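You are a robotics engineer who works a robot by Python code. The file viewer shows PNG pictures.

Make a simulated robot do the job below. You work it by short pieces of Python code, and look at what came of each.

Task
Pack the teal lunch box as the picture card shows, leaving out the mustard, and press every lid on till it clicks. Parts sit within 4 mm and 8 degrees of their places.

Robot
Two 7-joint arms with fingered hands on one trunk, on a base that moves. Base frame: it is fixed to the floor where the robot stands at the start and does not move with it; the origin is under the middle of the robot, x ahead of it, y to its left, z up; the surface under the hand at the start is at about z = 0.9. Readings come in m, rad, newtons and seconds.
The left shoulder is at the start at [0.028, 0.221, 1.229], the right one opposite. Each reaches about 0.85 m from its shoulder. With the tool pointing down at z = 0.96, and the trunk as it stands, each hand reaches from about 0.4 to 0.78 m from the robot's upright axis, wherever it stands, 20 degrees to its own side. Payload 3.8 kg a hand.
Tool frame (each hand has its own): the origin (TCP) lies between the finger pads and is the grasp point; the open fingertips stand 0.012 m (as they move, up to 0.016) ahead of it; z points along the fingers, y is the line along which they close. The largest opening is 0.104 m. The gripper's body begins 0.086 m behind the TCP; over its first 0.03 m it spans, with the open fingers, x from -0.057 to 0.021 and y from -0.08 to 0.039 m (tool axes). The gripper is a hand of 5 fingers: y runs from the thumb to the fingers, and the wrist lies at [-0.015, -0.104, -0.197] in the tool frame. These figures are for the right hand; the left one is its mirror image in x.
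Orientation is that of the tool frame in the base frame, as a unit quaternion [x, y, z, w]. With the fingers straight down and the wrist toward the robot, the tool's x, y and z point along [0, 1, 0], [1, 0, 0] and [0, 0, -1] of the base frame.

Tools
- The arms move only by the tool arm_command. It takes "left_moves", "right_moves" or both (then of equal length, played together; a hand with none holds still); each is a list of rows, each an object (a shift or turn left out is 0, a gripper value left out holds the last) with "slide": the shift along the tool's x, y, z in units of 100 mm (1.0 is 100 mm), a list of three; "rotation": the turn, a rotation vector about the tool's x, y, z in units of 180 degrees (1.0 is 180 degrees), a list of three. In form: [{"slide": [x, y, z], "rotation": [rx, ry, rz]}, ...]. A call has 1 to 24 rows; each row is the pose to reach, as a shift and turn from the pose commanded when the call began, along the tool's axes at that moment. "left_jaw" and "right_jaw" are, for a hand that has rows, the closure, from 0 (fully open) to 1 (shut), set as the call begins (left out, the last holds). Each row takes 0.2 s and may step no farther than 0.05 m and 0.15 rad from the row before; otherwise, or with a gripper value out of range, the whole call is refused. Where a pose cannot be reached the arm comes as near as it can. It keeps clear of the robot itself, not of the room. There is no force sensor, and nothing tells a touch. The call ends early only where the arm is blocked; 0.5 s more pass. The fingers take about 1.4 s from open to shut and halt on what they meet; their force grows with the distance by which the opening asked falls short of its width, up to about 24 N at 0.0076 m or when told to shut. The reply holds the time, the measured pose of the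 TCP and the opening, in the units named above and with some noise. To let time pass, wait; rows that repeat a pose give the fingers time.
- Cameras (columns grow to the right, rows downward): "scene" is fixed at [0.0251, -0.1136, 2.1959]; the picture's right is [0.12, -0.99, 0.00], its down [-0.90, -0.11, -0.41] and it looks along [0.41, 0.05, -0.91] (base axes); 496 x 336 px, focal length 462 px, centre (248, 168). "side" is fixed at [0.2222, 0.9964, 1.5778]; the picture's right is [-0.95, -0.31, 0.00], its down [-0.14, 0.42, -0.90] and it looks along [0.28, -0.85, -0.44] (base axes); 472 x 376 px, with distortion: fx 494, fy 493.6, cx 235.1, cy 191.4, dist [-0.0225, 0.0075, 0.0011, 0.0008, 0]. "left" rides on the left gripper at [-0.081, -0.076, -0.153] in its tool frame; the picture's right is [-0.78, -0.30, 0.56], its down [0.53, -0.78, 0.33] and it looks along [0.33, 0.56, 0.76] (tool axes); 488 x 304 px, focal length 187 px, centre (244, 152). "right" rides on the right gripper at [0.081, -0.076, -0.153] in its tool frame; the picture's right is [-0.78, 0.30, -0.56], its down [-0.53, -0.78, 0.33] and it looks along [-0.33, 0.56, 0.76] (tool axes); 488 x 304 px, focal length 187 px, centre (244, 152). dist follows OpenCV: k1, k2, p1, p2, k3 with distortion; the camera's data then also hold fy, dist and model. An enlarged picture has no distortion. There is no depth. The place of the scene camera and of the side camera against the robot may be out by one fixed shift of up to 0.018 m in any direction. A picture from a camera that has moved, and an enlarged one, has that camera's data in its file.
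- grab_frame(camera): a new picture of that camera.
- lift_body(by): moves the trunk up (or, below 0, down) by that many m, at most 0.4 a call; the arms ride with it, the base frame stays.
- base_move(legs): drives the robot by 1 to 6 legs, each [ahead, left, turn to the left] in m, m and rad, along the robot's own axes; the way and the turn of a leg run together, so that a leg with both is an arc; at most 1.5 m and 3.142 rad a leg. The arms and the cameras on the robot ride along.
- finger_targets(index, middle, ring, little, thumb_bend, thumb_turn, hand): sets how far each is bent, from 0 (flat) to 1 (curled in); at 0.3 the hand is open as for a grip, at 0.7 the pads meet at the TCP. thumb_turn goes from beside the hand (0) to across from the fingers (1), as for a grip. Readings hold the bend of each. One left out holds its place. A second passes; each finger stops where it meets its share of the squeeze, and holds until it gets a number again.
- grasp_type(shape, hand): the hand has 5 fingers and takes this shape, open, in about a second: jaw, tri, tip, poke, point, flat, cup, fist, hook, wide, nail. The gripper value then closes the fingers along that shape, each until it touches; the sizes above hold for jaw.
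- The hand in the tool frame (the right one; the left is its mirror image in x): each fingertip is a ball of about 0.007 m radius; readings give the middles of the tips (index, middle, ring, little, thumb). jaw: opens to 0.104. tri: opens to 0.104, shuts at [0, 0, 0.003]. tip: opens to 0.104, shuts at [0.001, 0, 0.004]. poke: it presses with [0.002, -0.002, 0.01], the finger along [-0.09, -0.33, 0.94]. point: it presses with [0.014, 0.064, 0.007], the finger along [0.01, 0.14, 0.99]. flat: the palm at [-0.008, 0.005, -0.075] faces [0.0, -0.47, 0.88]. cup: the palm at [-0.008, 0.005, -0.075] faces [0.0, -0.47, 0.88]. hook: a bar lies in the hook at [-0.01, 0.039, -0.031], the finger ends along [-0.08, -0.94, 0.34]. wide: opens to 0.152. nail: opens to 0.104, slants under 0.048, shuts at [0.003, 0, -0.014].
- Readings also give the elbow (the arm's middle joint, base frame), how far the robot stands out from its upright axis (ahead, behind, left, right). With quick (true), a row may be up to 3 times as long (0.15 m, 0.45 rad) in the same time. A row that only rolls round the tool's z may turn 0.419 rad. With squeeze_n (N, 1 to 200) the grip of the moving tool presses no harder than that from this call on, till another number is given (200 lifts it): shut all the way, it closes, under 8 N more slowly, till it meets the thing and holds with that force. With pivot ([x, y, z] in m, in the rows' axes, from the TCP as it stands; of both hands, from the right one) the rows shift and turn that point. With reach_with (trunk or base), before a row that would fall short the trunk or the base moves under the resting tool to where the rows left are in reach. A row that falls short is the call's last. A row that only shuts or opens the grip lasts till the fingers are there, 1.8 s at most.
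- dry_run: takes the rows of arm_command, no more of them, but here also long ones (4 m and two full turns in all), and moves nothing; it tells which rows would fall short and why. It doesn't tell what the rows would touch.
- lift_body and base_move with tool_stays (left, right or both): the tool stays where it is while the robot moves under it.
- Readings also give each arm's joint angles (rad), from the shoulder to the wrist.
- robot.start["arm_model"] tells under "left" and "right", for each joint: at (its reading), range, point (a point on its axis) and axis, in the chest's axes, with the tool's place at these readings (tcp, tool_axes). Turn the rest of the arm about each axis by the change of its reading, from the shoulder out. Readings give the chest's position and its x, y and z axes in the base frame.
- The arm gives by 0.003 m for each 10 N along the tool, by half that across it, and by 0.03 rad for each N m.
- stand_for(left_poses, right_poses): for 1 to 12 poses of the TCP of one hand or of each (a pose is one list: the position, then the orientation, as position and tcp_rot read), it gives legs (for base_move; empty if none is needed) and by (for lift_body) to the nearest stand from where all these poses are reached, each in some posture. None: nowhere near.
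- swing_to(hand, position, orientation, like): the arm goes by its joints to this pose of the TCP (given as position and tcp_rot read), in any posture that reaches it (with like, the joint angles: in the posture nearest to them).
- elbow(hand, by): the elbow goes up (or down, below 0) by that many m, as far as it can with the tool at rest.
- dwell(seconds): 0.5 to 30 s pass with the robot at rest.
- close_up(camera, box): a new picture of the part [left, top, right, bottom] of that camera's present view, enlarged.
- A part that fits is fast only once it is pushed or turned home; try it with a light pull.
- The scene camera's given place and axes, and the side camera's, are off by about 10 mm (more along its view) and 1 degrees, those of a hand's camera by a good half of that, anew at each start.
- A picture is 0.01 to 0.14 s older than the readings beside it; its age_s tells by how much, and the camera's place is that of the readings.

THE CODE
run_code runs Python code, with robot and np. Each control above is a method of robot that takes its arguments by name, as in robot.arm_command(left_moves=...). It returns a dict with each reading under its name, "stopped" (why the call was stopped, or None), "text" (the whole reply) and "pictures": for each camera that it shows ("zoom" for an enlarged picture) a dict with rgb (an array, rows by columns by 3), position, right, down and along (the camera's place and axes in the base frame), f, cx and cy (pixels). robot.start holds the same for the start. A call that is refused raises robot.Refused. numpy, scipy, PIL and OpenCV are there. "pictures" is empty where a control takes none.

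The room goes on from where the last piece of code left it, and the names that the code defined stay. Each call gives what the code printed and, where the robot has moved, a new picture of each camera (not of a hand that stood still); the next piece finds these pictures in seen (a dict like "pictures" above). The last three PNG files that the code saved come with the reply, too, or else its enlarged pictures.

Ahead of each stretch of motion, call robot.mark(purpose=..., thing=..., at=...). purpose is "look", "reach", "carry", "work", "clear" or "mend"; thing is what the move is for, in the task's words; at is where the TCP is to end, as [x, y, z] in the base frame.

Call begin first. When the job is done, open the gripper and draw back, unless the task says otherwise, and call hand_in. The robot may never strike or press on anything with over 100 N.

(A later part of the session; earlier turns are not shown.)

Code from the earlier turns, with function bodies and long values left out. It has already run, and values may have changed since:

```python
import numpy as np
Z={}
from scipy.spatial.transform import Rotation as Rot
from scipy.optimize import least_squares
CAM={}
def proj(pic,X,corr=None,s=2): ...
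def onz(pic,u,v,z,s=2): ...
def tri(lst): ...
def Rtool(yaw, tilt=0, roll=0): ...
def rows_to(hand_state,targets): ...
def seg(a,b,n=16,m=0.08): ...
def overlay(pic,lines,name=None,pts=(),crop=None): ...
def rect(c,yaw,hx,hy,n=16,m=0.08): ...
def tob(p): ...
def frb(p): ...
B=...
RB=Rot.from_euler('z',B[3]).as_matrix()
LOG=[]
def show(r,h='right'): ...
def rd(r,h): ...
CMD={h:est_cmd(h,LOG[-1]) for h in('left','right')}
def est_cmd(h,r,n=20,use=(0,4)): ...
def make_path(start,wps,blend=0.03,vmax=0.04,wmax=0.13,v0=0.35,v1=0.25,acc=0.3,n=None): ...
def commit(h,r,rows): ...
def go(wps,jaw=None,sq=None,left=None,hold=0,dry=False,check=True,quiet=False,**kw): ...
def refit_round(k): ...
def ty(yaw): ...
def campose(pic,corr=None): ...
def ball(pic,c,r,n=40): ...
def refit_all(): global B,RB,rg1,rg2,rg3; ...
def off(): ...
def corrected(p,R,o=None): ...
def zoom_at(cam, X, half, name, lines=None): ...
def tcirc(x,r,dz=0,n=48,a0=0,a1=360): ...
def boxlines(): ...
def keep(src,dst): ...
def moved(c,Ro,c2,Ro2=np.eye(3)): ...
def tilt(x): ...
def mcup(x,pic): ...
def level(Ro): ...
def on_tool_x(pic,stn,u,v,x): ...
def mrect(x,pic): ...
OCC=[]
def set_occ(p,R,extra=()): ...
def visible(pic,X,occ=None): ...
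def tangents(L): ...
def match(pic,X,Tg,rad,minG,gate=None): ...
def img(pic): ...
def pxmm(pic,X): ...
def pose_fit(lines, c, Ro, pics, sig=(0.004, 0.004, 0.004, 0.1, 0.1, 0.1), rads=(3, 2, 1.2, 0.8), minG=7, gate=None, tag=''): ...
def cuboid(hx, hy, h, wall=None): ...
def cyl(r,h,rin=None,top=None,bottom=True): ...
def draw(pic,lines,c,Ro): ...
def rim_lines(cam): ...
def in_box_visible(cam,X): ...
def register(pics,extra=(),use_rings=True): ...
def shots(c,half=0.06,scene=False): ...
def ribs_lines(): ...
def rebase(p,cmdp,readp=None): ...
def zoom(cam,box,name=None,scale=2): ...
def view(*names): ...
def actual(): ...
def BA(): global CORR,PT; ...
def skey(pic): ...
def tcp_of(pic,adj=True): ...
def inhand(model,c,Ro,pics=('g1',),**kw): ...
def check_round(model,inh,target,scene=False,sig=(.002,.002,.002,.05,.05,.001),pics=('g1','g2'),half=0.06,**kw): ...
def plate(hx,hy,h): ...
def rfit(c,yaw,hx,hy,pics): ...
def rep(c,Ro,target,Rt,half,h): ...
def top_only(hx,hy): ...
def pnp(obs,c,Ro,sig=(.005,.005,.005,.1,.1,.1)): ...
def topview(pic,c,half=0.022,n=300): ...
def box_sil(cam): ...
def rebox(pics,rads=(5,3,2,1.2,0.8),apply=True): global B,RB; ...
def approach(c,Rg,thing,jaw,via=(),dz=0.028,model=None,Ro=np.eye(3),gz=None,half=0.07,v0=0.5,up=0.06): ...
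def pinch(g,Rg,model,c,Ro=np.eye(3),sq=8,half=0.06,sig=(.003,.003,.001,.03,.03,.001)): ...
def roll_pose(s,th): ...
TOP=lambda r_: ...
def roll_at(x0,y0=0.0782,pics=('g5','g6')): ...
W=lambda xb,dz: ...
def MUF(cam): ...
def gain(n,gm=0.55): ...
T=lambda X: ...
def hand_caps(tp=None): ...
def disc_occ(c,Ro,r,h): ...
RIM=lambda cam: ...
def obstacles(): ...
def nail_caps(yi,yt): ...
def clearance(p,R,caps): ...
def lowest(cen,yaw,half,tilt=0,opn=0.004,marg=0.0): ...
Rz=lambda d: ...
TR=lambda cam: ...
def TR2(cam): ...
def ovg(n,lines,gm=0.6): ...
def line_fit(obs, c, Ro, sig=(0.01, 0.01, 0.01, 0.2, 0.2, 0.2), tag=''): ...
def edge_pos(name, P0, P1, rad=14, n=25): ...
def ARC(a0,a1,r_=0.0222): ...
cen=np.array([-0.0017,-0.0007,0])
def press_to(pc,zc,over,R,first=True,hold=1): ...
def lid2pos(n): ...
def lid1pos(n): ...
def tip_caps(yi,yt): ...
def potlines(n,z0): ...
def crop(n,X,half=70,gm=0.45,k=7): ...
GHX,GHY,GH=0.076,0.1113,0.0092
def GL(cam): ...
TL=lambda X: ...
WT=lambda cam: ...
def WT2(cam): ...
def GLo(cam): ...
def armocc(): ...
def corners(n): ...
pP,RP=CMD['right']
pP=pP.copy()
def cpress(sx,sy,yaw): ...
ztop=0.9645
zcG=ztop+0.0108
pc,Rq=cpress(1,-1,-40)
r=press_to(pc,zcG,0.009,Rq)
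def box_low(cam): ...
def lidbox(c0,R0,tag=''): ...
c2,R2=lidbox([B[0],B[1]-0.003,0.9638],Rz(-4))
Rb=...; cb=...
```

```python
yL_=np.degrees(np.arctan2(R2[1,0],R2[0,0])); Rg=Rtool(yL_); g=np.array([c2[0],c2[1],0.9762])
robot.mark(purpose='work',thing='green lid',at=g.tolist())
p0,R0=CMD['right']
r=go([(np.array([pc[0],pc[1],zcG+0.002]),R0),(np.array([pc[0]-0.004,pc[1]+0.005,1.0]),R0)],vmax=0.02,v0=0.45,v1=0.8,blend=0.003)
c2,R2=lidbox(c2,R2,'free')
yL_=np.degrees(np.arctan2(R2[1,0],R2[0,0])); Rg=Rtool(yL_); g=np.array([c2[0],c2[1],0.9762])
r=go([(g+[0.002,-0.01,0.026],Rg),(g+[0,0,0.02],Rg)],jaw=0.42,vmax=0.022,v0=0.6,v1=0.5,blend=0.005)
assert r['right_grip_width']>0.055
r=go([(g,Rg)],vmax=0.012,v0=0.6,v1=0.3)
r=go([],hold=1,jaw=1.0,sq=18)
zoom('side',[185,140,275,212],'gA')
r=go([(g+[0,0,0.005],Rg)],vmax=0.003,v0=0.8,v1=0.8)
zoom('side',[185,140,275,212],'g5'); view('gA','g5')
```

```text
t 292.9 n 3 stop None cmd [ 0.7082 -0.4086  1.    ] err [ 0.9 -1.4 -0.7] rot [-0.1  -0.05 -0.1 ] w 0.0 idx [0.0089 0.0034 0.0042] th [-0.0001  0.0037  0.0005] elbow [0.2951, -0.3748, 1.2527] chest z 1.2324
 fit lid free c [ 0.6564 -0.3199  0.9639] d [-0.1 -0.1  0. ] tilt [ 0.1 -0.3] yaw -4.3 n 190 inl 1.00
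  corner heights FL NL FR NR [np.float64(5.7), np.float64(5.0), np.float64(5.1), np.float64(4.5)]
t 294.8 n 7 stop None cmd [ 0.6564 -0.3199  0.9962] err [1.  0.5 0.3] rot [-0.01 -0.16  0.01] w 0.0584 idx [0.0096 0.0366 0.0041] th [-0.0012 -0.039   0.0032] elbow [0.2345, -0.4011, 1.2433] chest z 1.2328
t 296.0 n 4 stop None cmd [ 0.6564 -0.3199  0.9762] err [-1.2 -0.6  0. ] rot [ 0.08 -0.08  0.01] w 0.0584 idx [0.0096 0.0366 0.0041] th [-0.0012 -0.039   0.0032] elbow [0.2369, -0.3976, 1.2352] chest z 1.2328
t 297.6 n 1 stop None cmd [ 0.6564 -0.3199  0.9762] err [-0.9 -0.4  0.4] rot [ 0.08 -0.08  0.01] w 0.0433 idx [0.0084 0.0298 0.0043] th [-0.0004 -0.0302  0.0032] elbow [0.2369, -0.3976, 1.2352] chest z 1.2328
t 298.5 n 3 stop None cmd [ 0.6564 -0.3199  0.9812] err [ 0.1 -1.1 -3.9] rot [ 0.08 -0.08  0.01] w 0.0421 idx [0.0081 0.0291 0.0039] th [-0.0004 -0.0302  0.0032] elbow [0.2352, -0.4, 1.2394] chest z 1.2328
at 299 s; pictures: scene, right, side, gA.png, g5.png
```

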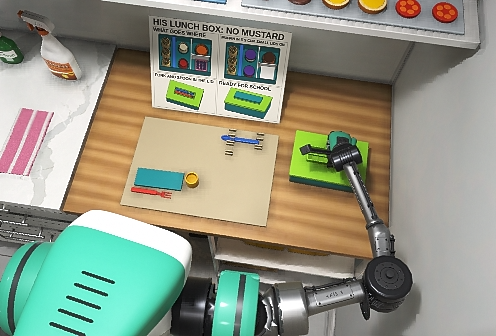

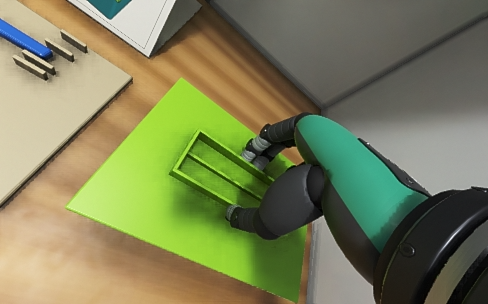

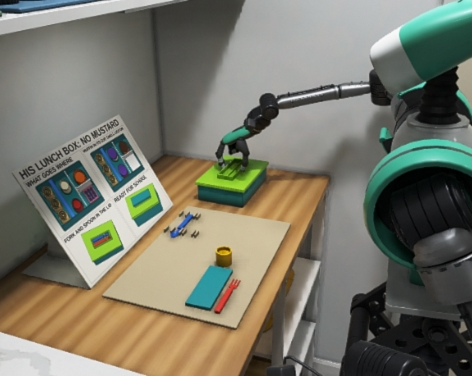

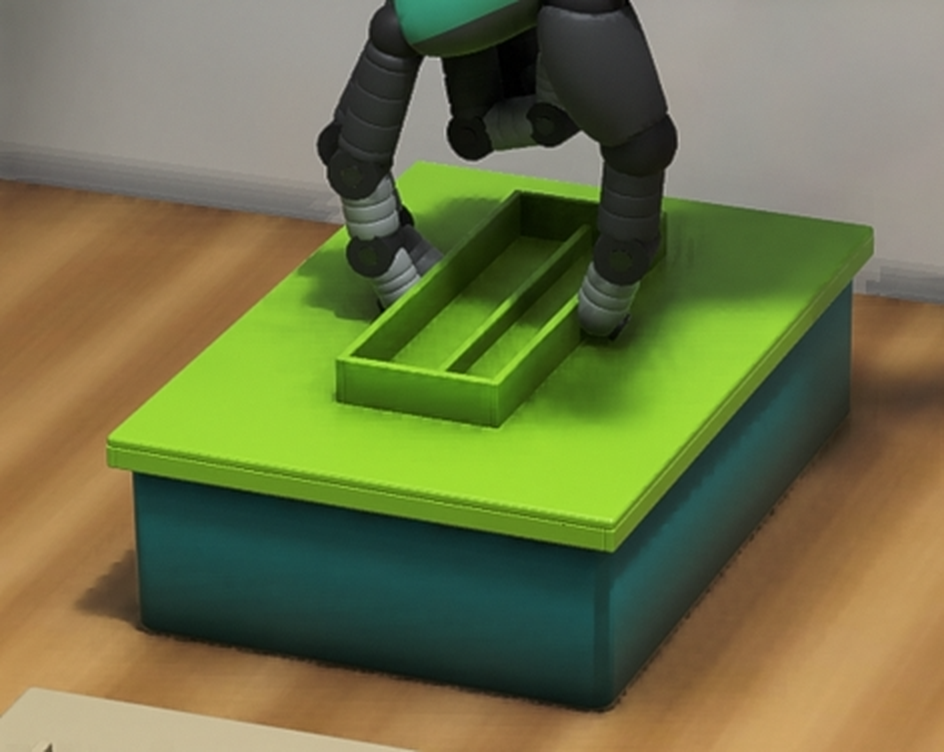

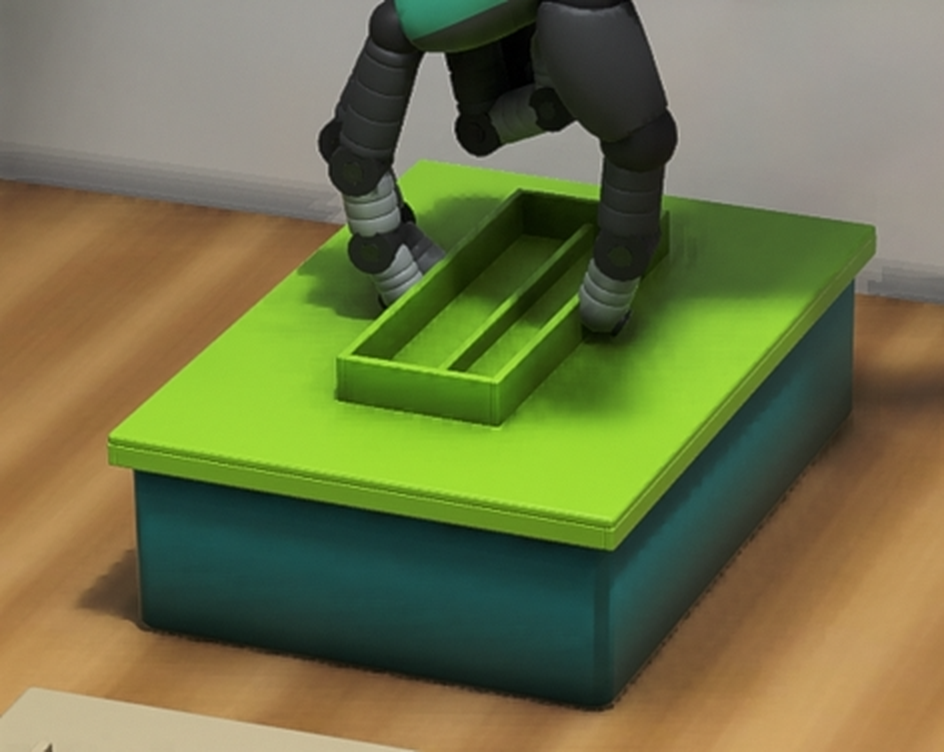

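```python
r=go([(g,Rg)],vmax=0.004,v0=0.8,v1=0.6)
robot.mark(purpose='clear',thing='green lid',at=(g+[0.01,0.04,0.035]).tolist())
r=go([],hold=1,jaw=0.47)
r=go([(g+[0,0,0.025],Rg),(g+[0.012,0.06,0.035],Rg)],vmax=0.03,v0=0.4,v1=0.6,blend=0.012)
zoom('side',[160,203,212,245],'g2'); zoom('scene',[213,122,273,162],'g4'); zoom('right',[10,20,190,132],'g1'); view('g2','g4','g1')
```

```text
t 299.4 n 2 stop None cmd [ 0.6564 -0.3199  0.9762] err [ 2.2 -0.6  0.2] rot [ 0.07 -0.25  0.01] w 0.0422 idx [0.0081 0.0291 0.0039] th [-0.0004 -0.0302  0.0032] elbow [0.2385, -0.3993, 1.2378] chest z 1.2323
t 300.9 n 1 stop None cmd [ 0.6564 -0.3199  0.9762] err [ 1.8 -0.2 -0.2] rot [ 0.16 -0.17  0.01] w 0.0547 idx [0.0085 0.034  0.0039] th [-0.0001 -0.0361  0.0031] elbow [0.2385, -0.3993, 1.2378] chest z 1.2322
t 302.5 n 5 stop None cmd [ 0.6684 -0.2599  1.0112] err [-0.2 -0.5  0.2] rot [ 0.07 -0.25 -0.15] w 0.0547 idx [0.0085 0.034  0.0039] th [-0.0001 -0.0361  0.0031] elbow [0.2606, -0.3904, 1.2537] chest z 1.2359
at 302 s; pictures: scene, right, side, g2.png, g4.png, g1.png
```

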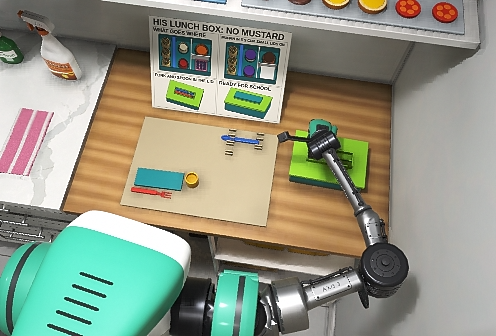

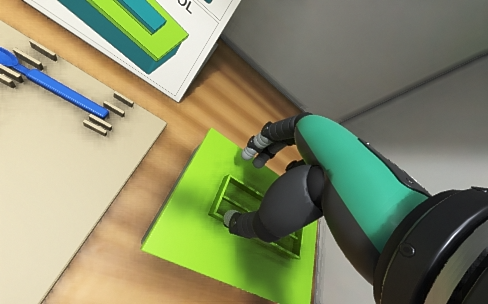

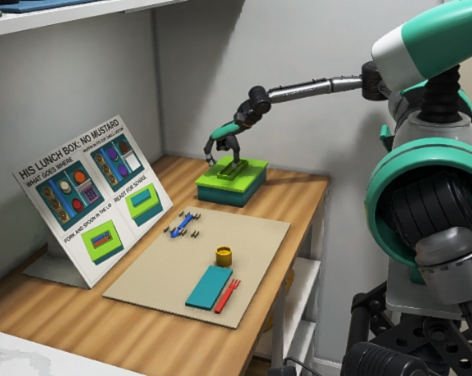

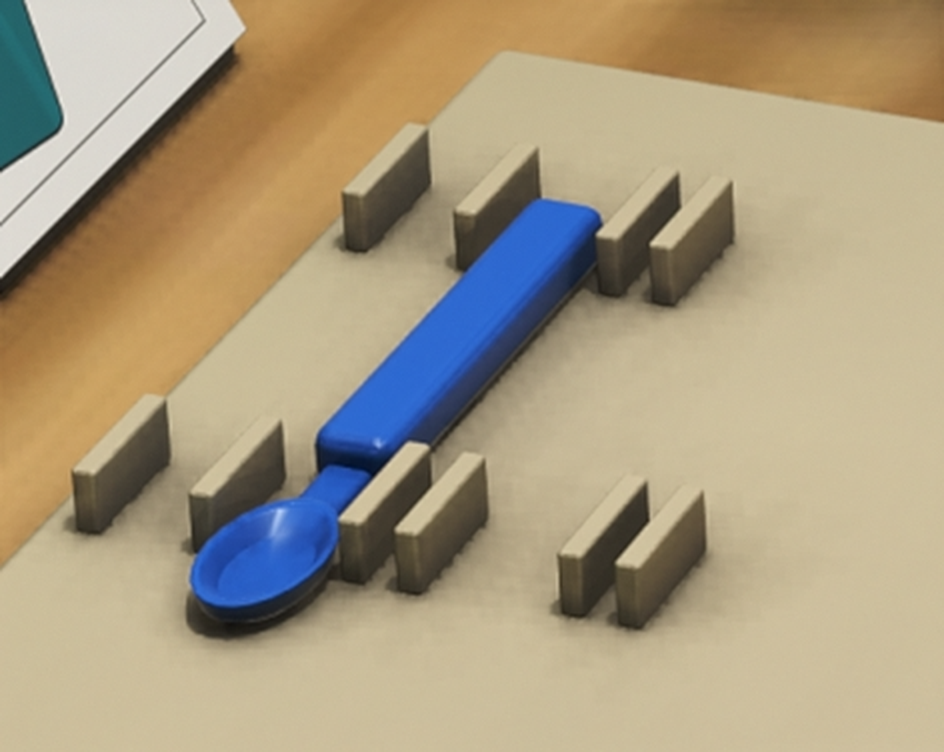

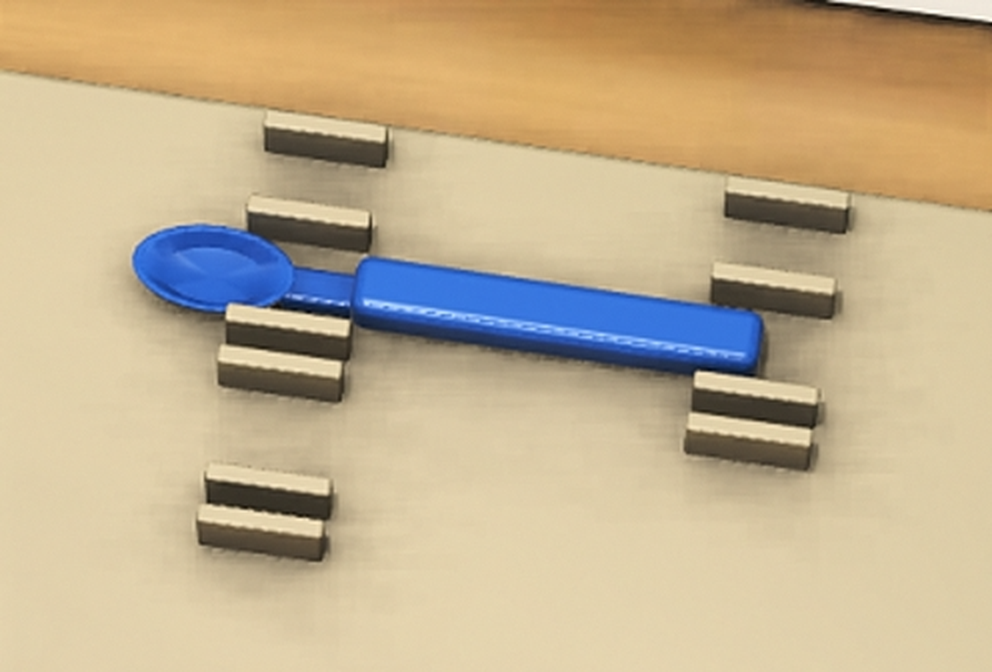

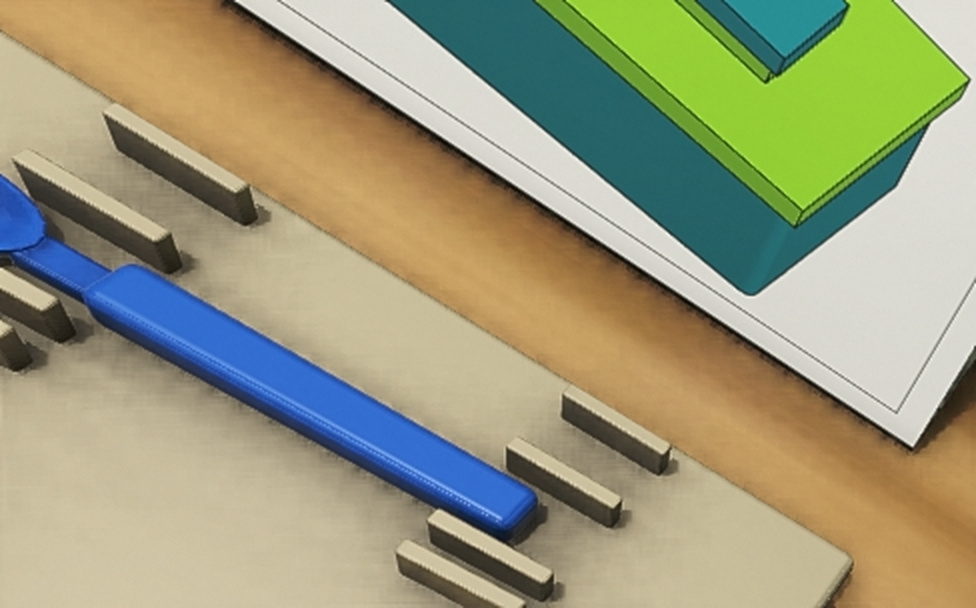

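```python
def shape_fit(mk,q0,c,Ro,pics,free=(0,1,2,5),rads=(2,1.2,0.8,0.6),qsig=0.002,tag=''):
    # fits sizes q and pose together
    q=np.array(q0,float); x=np.zeros(6); c=np.array(c,float); free=list(free)
    def pose(v):
        x=np.zeros(6); x[free]=v[:len(free)]; return c+x[:3],Rot.from_rotvec(x[3:]).as_matrix()@Ro
    v=np.concatenate([np.zeros(len(free)),q])
    for rad in rads:
        cc,Rn=pose(v); T={}
        for pic in pics:
            cam=Rn.T@(campose(pic)[0]-cc); L=mk(v[len(free):])(cam); X=np.vstack(L)@Rn.T+cc; k=pxmm(pic,X)
            U,N,w=match(pic,X,tangents(L)@Rn.T,max(3.5,rad*k),7,None); T[pic]=(cam,U,N,w*visible(pic,X)/max(1.0,0.25*k))
        def res(v):
            cc,Rn=pose(v)
            return np.concatenate([((proj(p,np.vstack(mk(v[len(free):])(cam))@Rn.T+cc)-U)*N).sum(1)*w for p,(cam,U,N,w) in T.items()]+[(v[len(free):]-q)/qsig,v[:len(free)]/np.array([.004,.004,.001,.05,.05,.05])[free]])
        s=least_squares(res,v,x_scale=0.001,loss='cauchy'); v=s.x
    cc,Rn=pose(v); print(tag,'c',cc,'yaw',round(np.degrees(np.arctan2(Rn[1,0],Rn[0,0])),2),'q',(v[len(free):]*1000).round(1)); return cc,Rn,v[len(free):]
def handle(hw,hl,hh,rr=0.002):
    # rounded bar, origin at its middle; silhouettes of the long edges and the free end (-y)
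    def f(cam):
        L=[]; d=np.array([cam[0],cam[2]]); d/=np.linalg.norm(d)
        for s in(1,-1):
            n=s*np.array([d[1],-d[0]]); pt=np.sign(n)*np.array([hw-rr,hh-rr])+rr*n
            L.append(seg([pt[0],-hl,pt[1]],[pt[0],hl,pt[1]],30,0.06))
        d=np.array([cam[1]+hl,cam[2]]); d/=np.linalg.norm(d); n=-np.array([d[1],-d[0]]); pt=np.sign(n)*np.array([hl-rr,hh-rr])+rr*n
        L.append(seg([-hw,pt[0],pt[1]],[hw,pt[0],pt[1]],10,0.22))
        return L
    return f
def bowl(a,b,yc,z,a0=-20,a1=200): 
    t=np.radians(np.linspace(a0,a1,40)); return np.c_[a*np.cos(t),yc+b*np.sin(t),np.full(40,z)]
print('handle neck end',tri([('g2',352,440),('g4',364,283)]),'handle free end',tri([('g2',567,203),('g4',755,335)]))
print('bowl tip',onz('g4',133,262,0.917),'bowl root',onz('g4',293,277,0.917),'bowl far',onz('g4',215,224,0.917),'near',onz('g4',208,312,0.917),'centre',tri([('g2',265,555),('g4',213,268)]))
OCC[:]=[]
mk=lambda q:(lambda cam:handle(q[0],0.039,q[1])(cam))
cs,Rs,q=shape_fit(mk,[0.006,0.0045],[0.7105,-0.0605,0.9147],Rz(-2),['g2','g4','g1'],tag='spoon handle')
for k in('g2','g4'): overlay(k,draw(k,mk(q),cs,Rs),name=k)
zoom('side',[175,255,265,327],'g7'); view('g7')
```

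```text
handle neck end [ 0.713  -0.0279  0.9182] handle free end [ 0.7099 -0.1033  0.919 ]
bowl tip [0.7124 0.0165 0.917 ] bowl root [ 0.7128 -0.0143  0.917 ] bowl far [0.7224 0.002  0.917 ] near [0.7033 0.0009 0.917 ] centre [0.7142 0.0014 0.9153]
spoon handle c [ 0.7103 -0.061   0.9157] yaw -2.48 q [5.4 6.3]
at 302 s; pictures: g2.png, g4.png, g7.png
```

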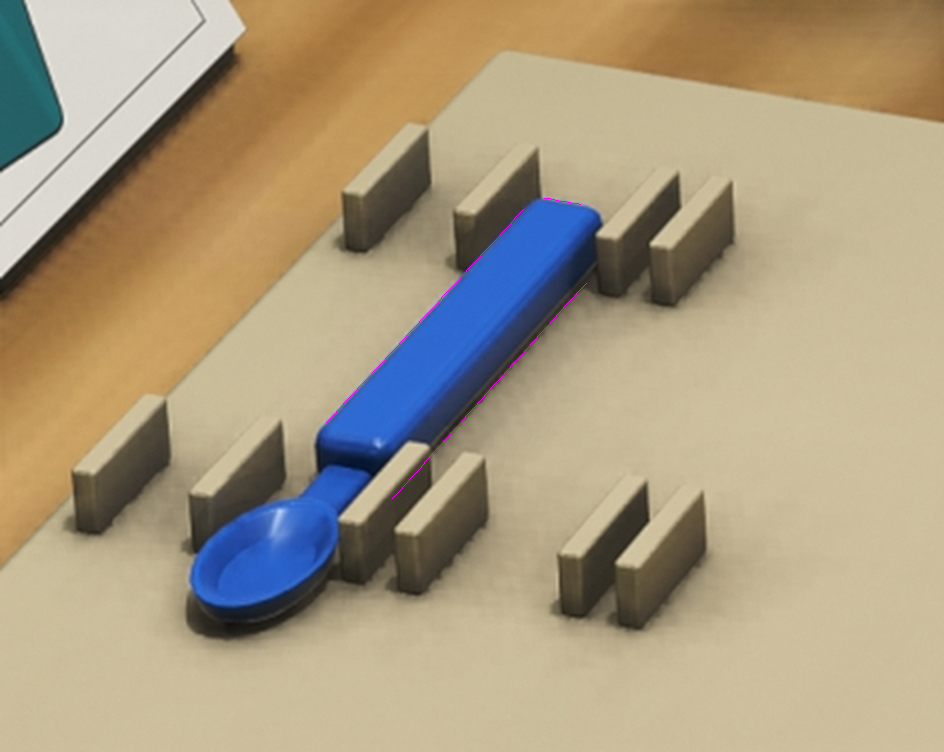

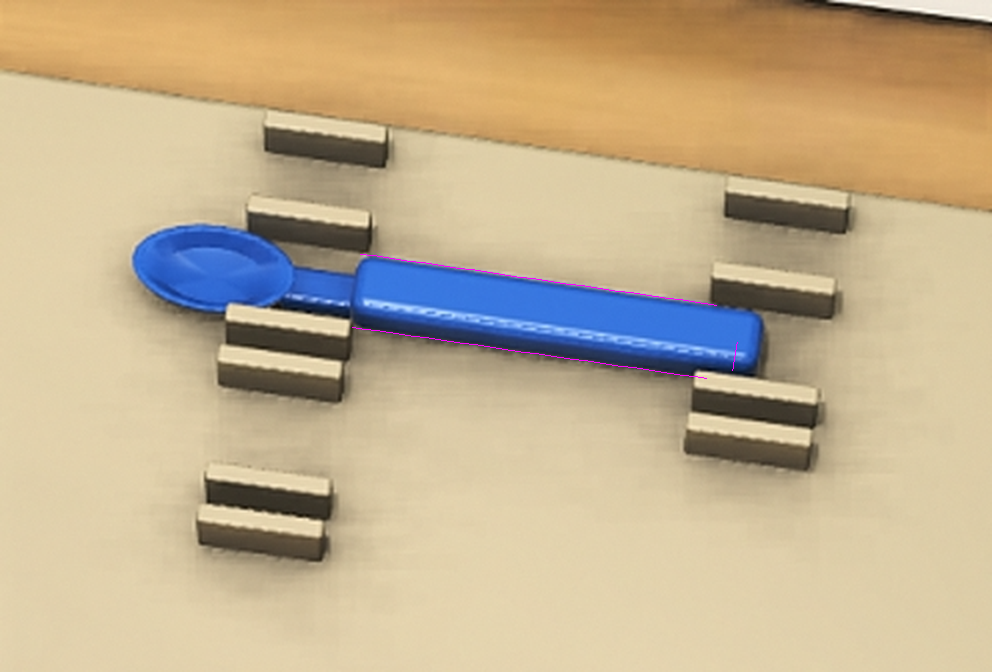

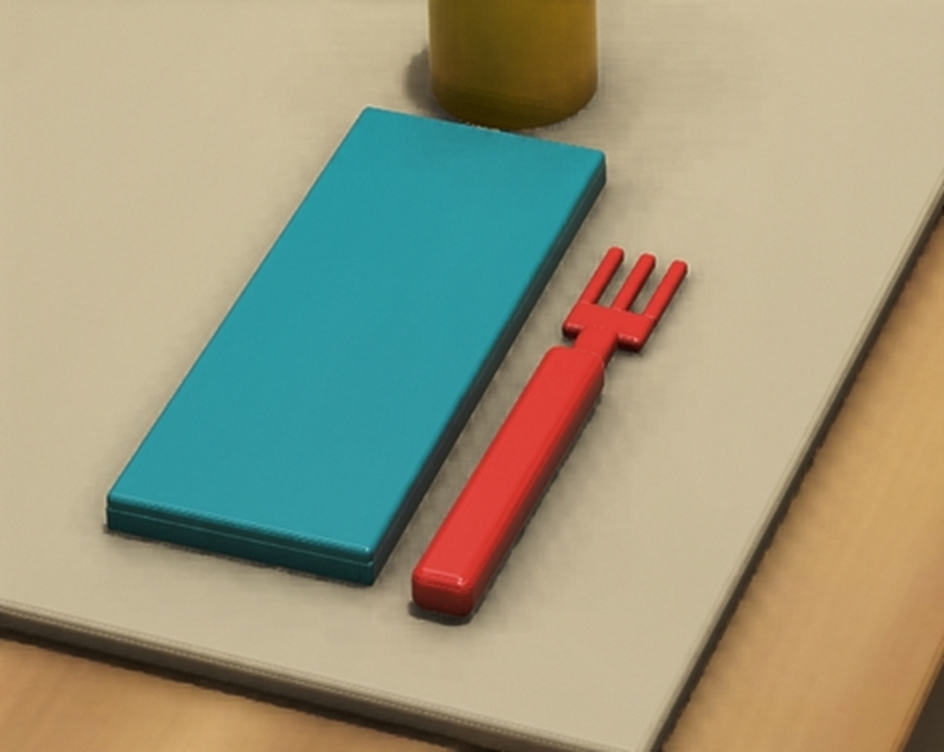

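```python
SP=lambda cam: handle(0.006,0.0385,0.005)(cam)[:2]+[bowl(0.0096,0.0156,0.0667,0.0018)]
cs,Rs=pose_fit(SP,[0.7112,-0.0655,0.9150],Rz(-2.3),['g2','g4'],sig=(.002,.003,.0002,.0001,.0001,.03),rads=(1.5,1,0.6),tag='spoon')
overlay('g4',draw('g4',SP,cs,Rs),name='g4')
ys=np.degrees(np.arctan2(Rs[1,0],Rs[0,0]))
gs=cs+Rs@np.array([0,0.0125,0]); print(gs)
def dry(wps):
    a=rows_to(CMD['right'],wps); d=robot.dry_run(right_moves=a); return d['text'].split('right fingertips')[0][:400]
for sp in([0.60,-0.085],[0.57,-0.06]):
  for a in(88,75):
    s=np.array(sp+[0.90])
    w=[(np.array([gs[0],gs[1],0.95]),Rtool(ys)),(np.array([gs[0],gs[1],0.90]),Rtool(ys)),(np.array([gs[0],gs[1],0.93]),Rtool(ys)),(s+[0,0,0.03],Rtool(a)),(s,Rtool(a)),(s+[0,0,0.025],Rtool(a)),(s+[0,0,0.025],Rtool(a-90)),(s+[0,0,0.025],Rtool(a-180)),(s,Rtool(a-180)),(s+[0,0,0.08],Rtool(a-180)),(np.array([0.667,-0.31,0.99]),Rtool(-4))]
    print(sp,a,dry(w))
```

```text
fit spoon c [ 0.7109 -0.0653  0.9143] d [-0.3  0.2 -0.7] tilt [-0.  0.] yaw -2.6 n 151 inl 0.95
[ 0.7115 -0.0528  0.9143]
[0.6, -0.085] 88 every row is in reach

[0.6, -0.085] 75 every row is in reach

[0.57, -0.06] 88 every row is in reach

[0.57, -0.06] 75 every row is in reach
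at 302 s; pictures: scene, side, g4.png
```

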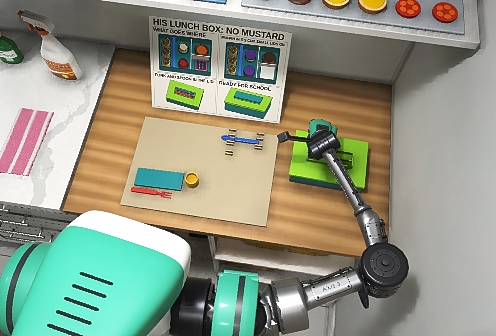

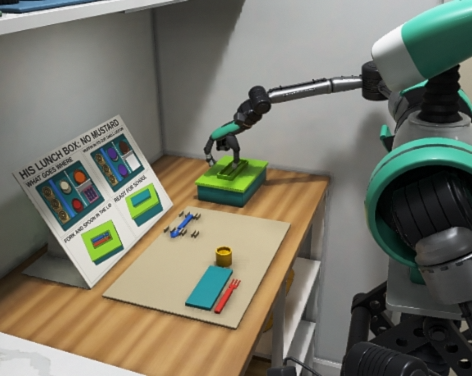

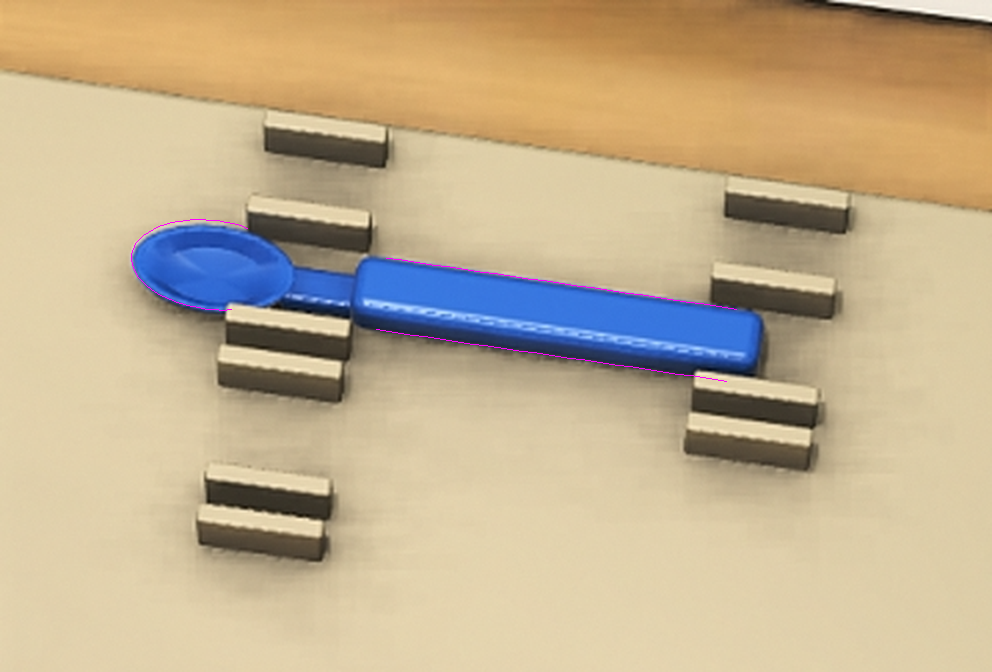

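```python
Rg=Rtool(-2.2); TIPC=np.array([0.002,-0.0004,0])
g=np.array([gs[0],gs[1],0.9002])-Rg@TIPC
robot.mark(purpose='reach',thing='spoon',at=g.tolist())
r=robot.grasp_type(shape='nail',hand='right'); LOG.append(r)
r=go([(np.array([0.69,-0.14,1.0]),Rg),(g+[0,0,0.06],Rg),(g+[0,0,0.019],Rg)],jaw=0.77,blend=0.03,v0=0.5,v1=0.25,vmax=0.035)
print(r['right_fingertips'])
p,R=actual(); set_occ(p,R); zoom_at('right',gs+[0,0.015,0],0.075,'g1')
c,Ro=pose_fit(SP,cs,Rs,['g1'],sig=(.002,.002,.0002,.0001,.0001,.03),rads=(1.5,1,0.6),tag='spoon hand'); overlay('g1',draw('g1',SP,c,Ro),name='g1')
zoom_at('side',p+[0,0,0.01],0.06,'g2'); gain('g2',0.7)
```

```text
t 305.9 n 10 stop None cmd [ 0.7118 -0.0548  0.9192] err [1.9 1.5 0.3] rot [-0.01 -0.32 -0.07] w 0.0243 idx [ 0.0019  0.0186 -0.0138] th [ 0.0019 -0.0206 -0.0148] elbow [0.3903, -0.2847, 1.2361] chest z 1.2357
[[0.0019, 0.0186, -0.0138], [-0.0097, -0.0039, -0.0477], [-0.0252, -0.0073, -0.0549], [-0.0365, -0.0076, -0.0618], [0.0019, -0.0206, -0.0148]]
 fit spoon hand c [ 0.7111 -0.0658  0.9142] d [ 0.1 -0.5 -0.1] tilt [-0.  0.] yaw -2.1 n 63 inl 0.95
at 306 s; pictures: scene, right, side, g1.png, g2.png
```

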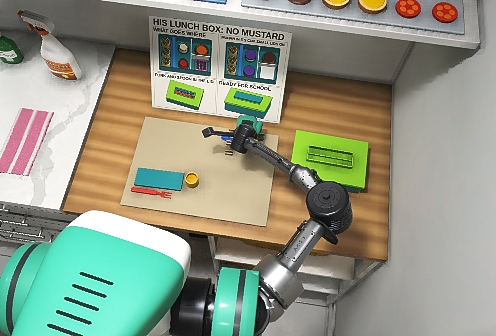

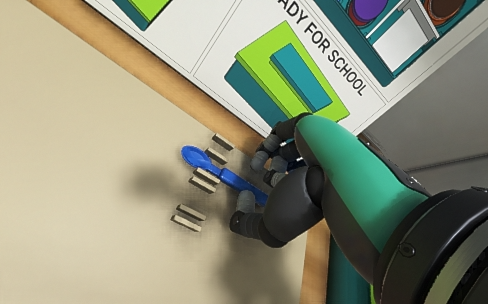

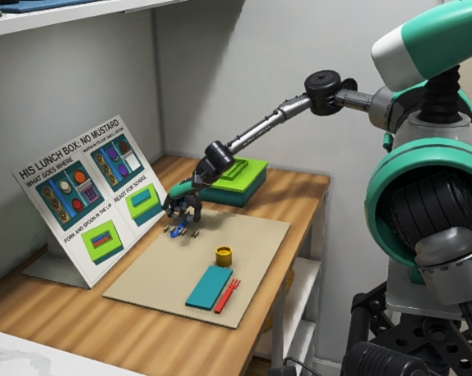

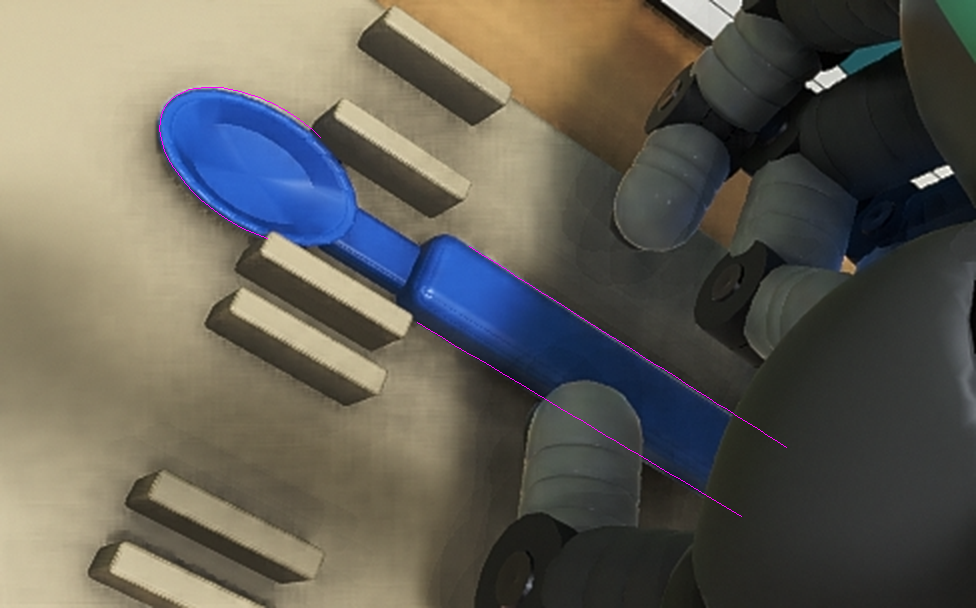

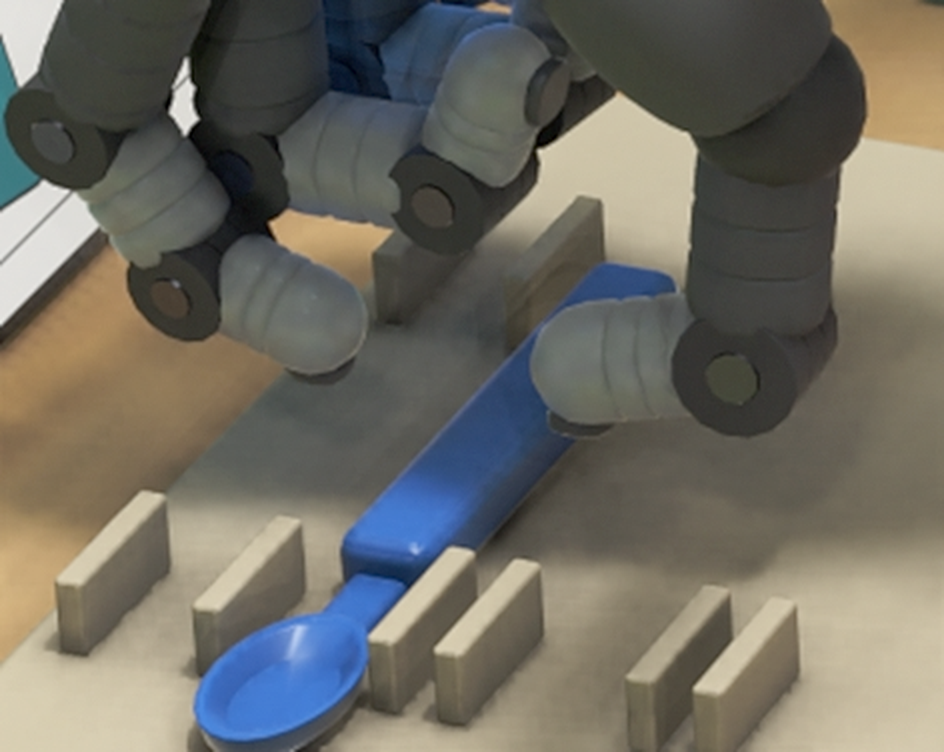

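```python
g=CMD['right'][0].copy(); g[:2]+=[-0.0004,-0.0005]; g[2]=0.9000
r=go([(g,Rg)],vmax=0.012,v0=0.6,v1=0.25)
r=go([],hold=1,jaw=1.0,sq=5); print(r['right_fingertips'])
robot.mark(purpose='carry',thing='spoon',at=[0.59,-0.075,0.901])
r=go([(g+[0,0,0.028],Rg)],vmax=0.008,v0=0.6,v1=1.0)
p,R=actual(); set_occ(p,R); c=cs+[0,0,0.0265]; zoom_at('right',c+[0,0.028,0],0.075,'g1'); zoom_at('side',c+[0,0.02,0],0.06,'g2')
c,Ro,inh=inhand(SP,c,Rz(-2.1),('g1','g2'),sig=(.002,.002,.003,.1,.02,.05),rads=(4,3,2,1.2,0.8)); print(inh[0])
for k in('g1','g2'): overlay(k,draw(k,SP,c,Ro),name=k)
```

```text
t 307.0 n 4 stop None cmd [ 0.7114 -0.0553  0.9   ] err [0.2 1.2 1.1] rot [-0.01 -0.32 -0.07] w 0.0243 idx [ 0.0019  0.0186 -0.0138] th [ 0.0019 -0.0206 -0.0148] elbow [0.3928, -0.2787, 1.2269] chest z 1.2357
t 307.7 n 1 stop None cmd [ 0.7114 -0.0553  0.9   ] err [0.3 1.3 1.4] rot [-0.01 -0.32 -0.07] w 0.013 idx [ 0.0033  0.0129 -0.0143] th [ 0.0021 -0.0143 -0.0152] elbow [0.3928, -0.2787, 1.2269] chest z 1.2357
[[0.0033, 0.0129, -0.0143], [-0.0097, -0.0039, -0.0477], [-0.0252, -0.0073, -0.0549], [-0.0365, -0.0076, -0.0618], [0.0021, -0.0143, -0.0152]]
t 309.2 n 5 stop None cmd [ 0.7114 -0.0553  0.928 ] err [0.8 0.7 1.2] rot [-0.01 -0.32 -0.07] w 0.0082 idx [ 0.0036  0.0099 -0.0132] th [ 0.0024 -0.0142 -0.015 ] elbow [0.3895, -0.2848, 1.2448] chest z 1.2317
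 fit  c [ 0.7064 -0.0645  0.9477] d [-4.5  0.7  7. ] tilt [-3.8  6.9] yaw -5.2 n 112 inl 0.84
[-0.0101 -0.005  -0.0195]
at 309 s; pictures: scene, right, side, g1.png, g2.png
```

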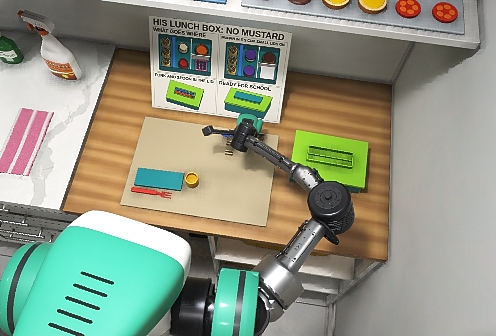

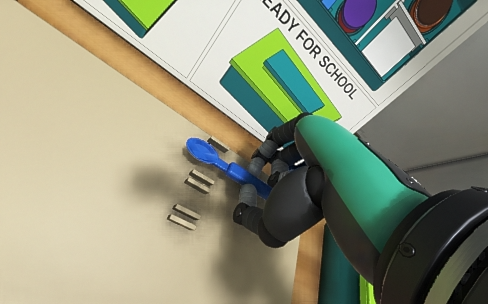

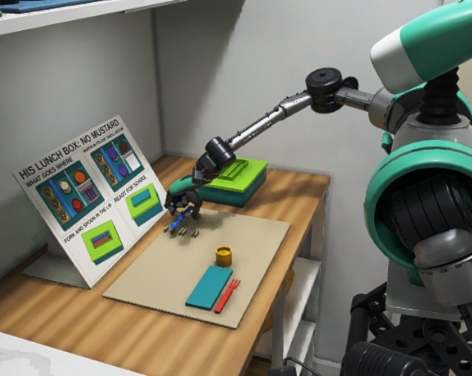

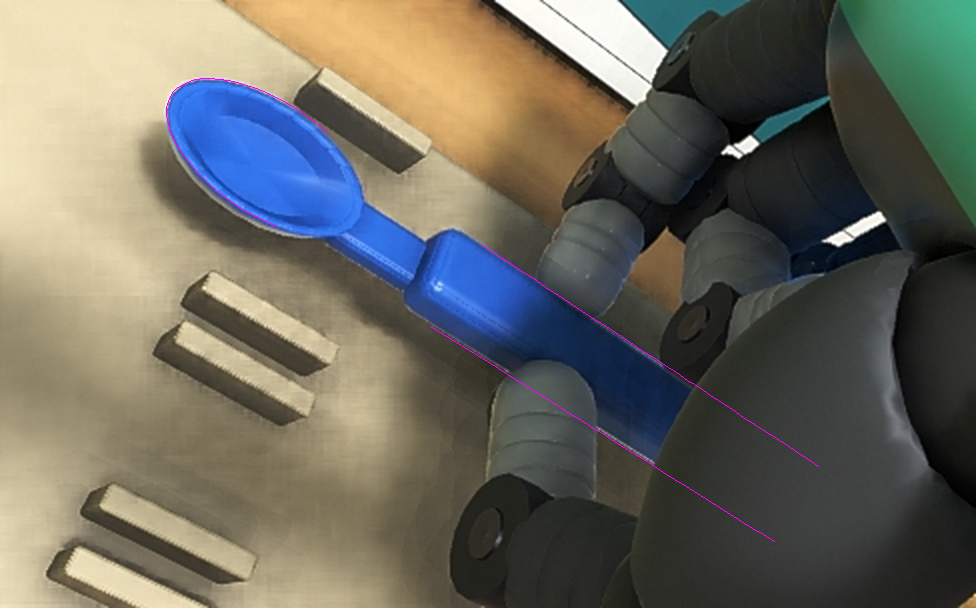

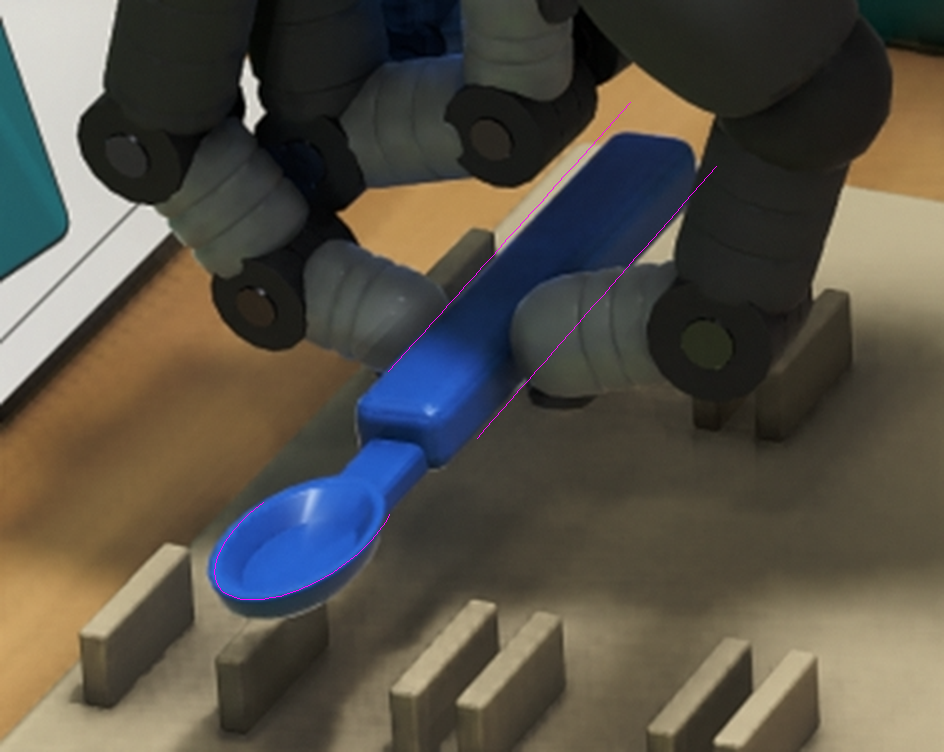

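```python
p,R=tcp_of('g1')
b_=tri([('g1',265,157),('g2',298,538)]); n_=tri([('g1',440,262),('g2',398,407)]); print('bowl',R.T@(b_-p),'neck top',R.T@(n_-p),'end',R.T@(onz('g2',655,137,n_[2])-p))
sp=np.array([0.59,-0.075]); a=78
p0,R0=CMD['right']; s=np.array([sp[0],sp[1],0.9022])
robot.mark(purpose='carry',thing='spoon',at=s.tolist())
w=[(p0+[-0.02,-0.004,0.008],Rtool(8)),(s+[0.004,0,0.03],Rtool(a-3)),(s+[0,0,0.012],Rtool(a))]
r=go(w,blend=0.015,v0=0.35,v1=0.4,vmax=0.03,wmax=0.13)
p,R=actual(); c=p+R@np.array([-0.01,0,-0.013]); zoom_at('right',p+R@np.array([0.02,0,-0.013]),0.08,'g1'); zoom_at('side',c,0.09,'g2'); gain('g1',0.8); gain('g2',0.8)
```

```text
bowl [ 0.0572 -0.0016 -0.0155] neck top [ 0.0284 -0.0019 -0.0185] end [-0.0487 -0.0012 -0.0184]
t 312.5 n 13 stop None cmd [ 0.59   -0.075   0.9142] err [-0.7  1.5 -1.2] rot [-0.13 -0.1   0.07] w 0.0083 idx [ 0.0037  0.0101 -0.0138] th [ 0.0024 -0.0142 -0.015 ] elbow [0.3265, -0.3528, 1.2211] chest z 1.2337
at 312 s; pictures: scene, right, side, g1.png, g2.png
```

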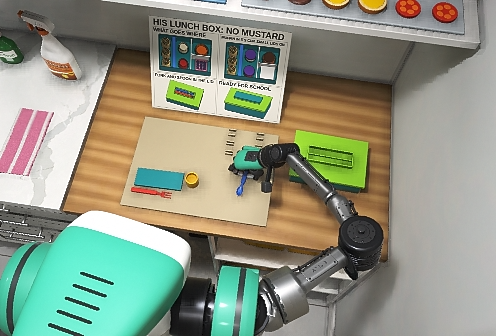

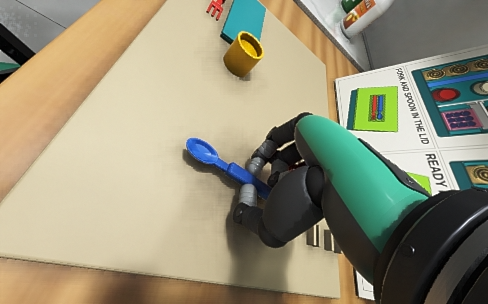

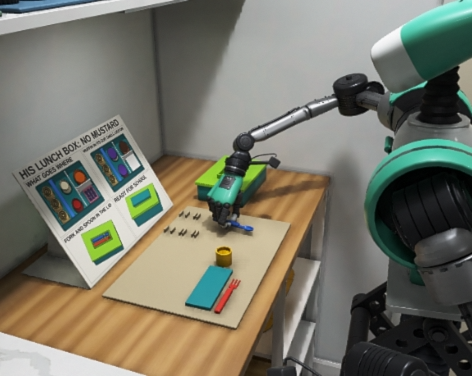

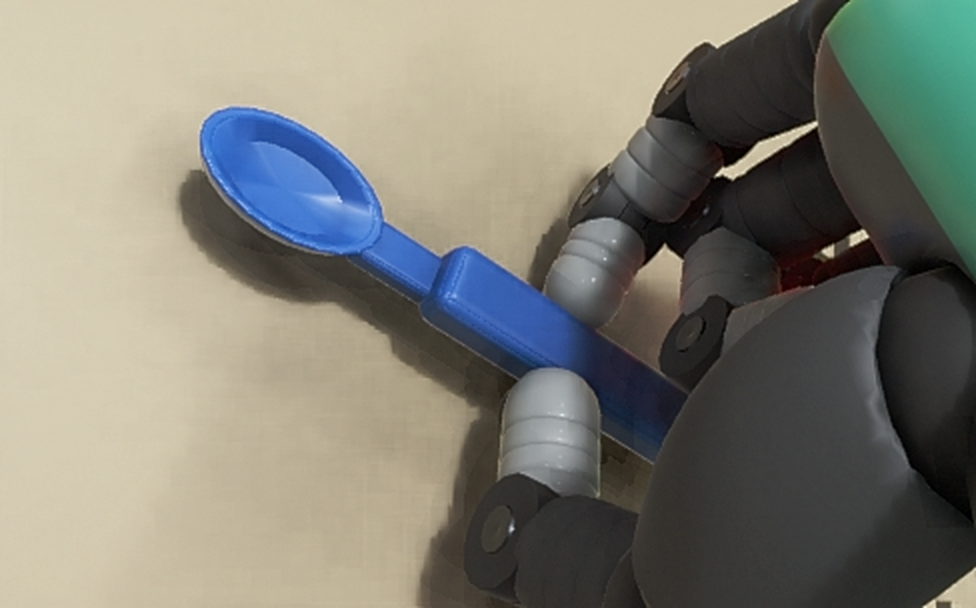

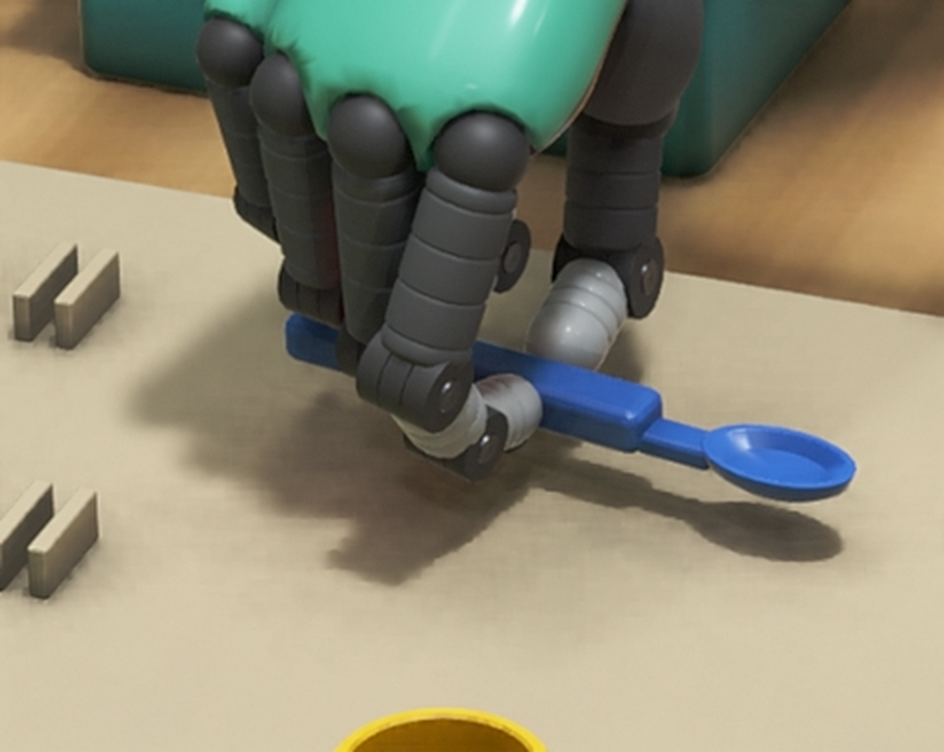

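```python
p0,R0=CMD['right']; s=np.array([p0[0],p0[1],0.9014])
r=go([(s,R0)],vmax=0.008,v0=0.7,v1=0.3)
r=go([],hold=1,jaw=0.76)
pin=s+R0@np.array([0.003,-0.0016,0]); R1=Rtool(a-180); g=pin-R1@np.array([0.003,-0.0012,0]); g[2]=0.9001
robot.mark(purpose='reach',thing='spoon',at=g.tolist())
up=np.array([0,0,0.02])
w=[(s+up,R0)]+[(s+(g-s)*[k,k,0]+up,Rtool(a-180*k)) for k in(0.5,1.0)]
rows=make_path(CMD['right'],w,vmax=0.014,wmax=0.3,blend=0.002,v0=0.6,v1=0.4); print(len(rows))
try: r=go(w,vmax=0.014,wmax=0.3,blend=0.002,v0=0.6,v1=0.4)
except robot.Refused as e: print('refused',e)
p,R=actual(); set_occ(p,R); zoom_at('right',p+R@np.array([-0.01,0,0.0]),0.09,'g1'); zoom_at('side',pin+[0,0,0.015],0.09,'g2'); gain('g1',0.8); gain('g2',0.8)
```

```text
t 313.6 n 4 stop None cmd [ 0.59   -0.075   0.9014] err [-0.8  0.5  0.6] rot [-0.13 -0.1   0.07] w 0.0083 idx [ 0.0037  0.0101 -0.0138] th [ 0.0024 -0.0142 -0.015 ] elbow [0.329, -0.353, 1.2126] chest z 1.2337
t 315.2 n 1 stop None cmd [ 0.59   -0.075   0.9014] err [-0.7  0.   0.8] rot [-0.13 -0.1   0.07] w 0.0244 idx [ 0.0029  0.0192 -0.0127] th [ 0.0017 -0.0208 -0.0149] elbow [0.3239, -0.3533, 1.2097] chest z 1.2337
14
t 318.6 n 14 stop None cmd [ 0.5835 -0.0765  0.9214] err [-0.   0.8  0.4] rot [-0.14 -0.22 -0.29] w 0.0244 idx [ 0.0029  0.0192 -0.0127] th [ 0.0017 -0.0208 -0.0149] elbow [0.4166, -0.2367, 1.2101] chest z 1.2339
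at 319 s; pictures: scene, right, side, g1.png, g2.png
```

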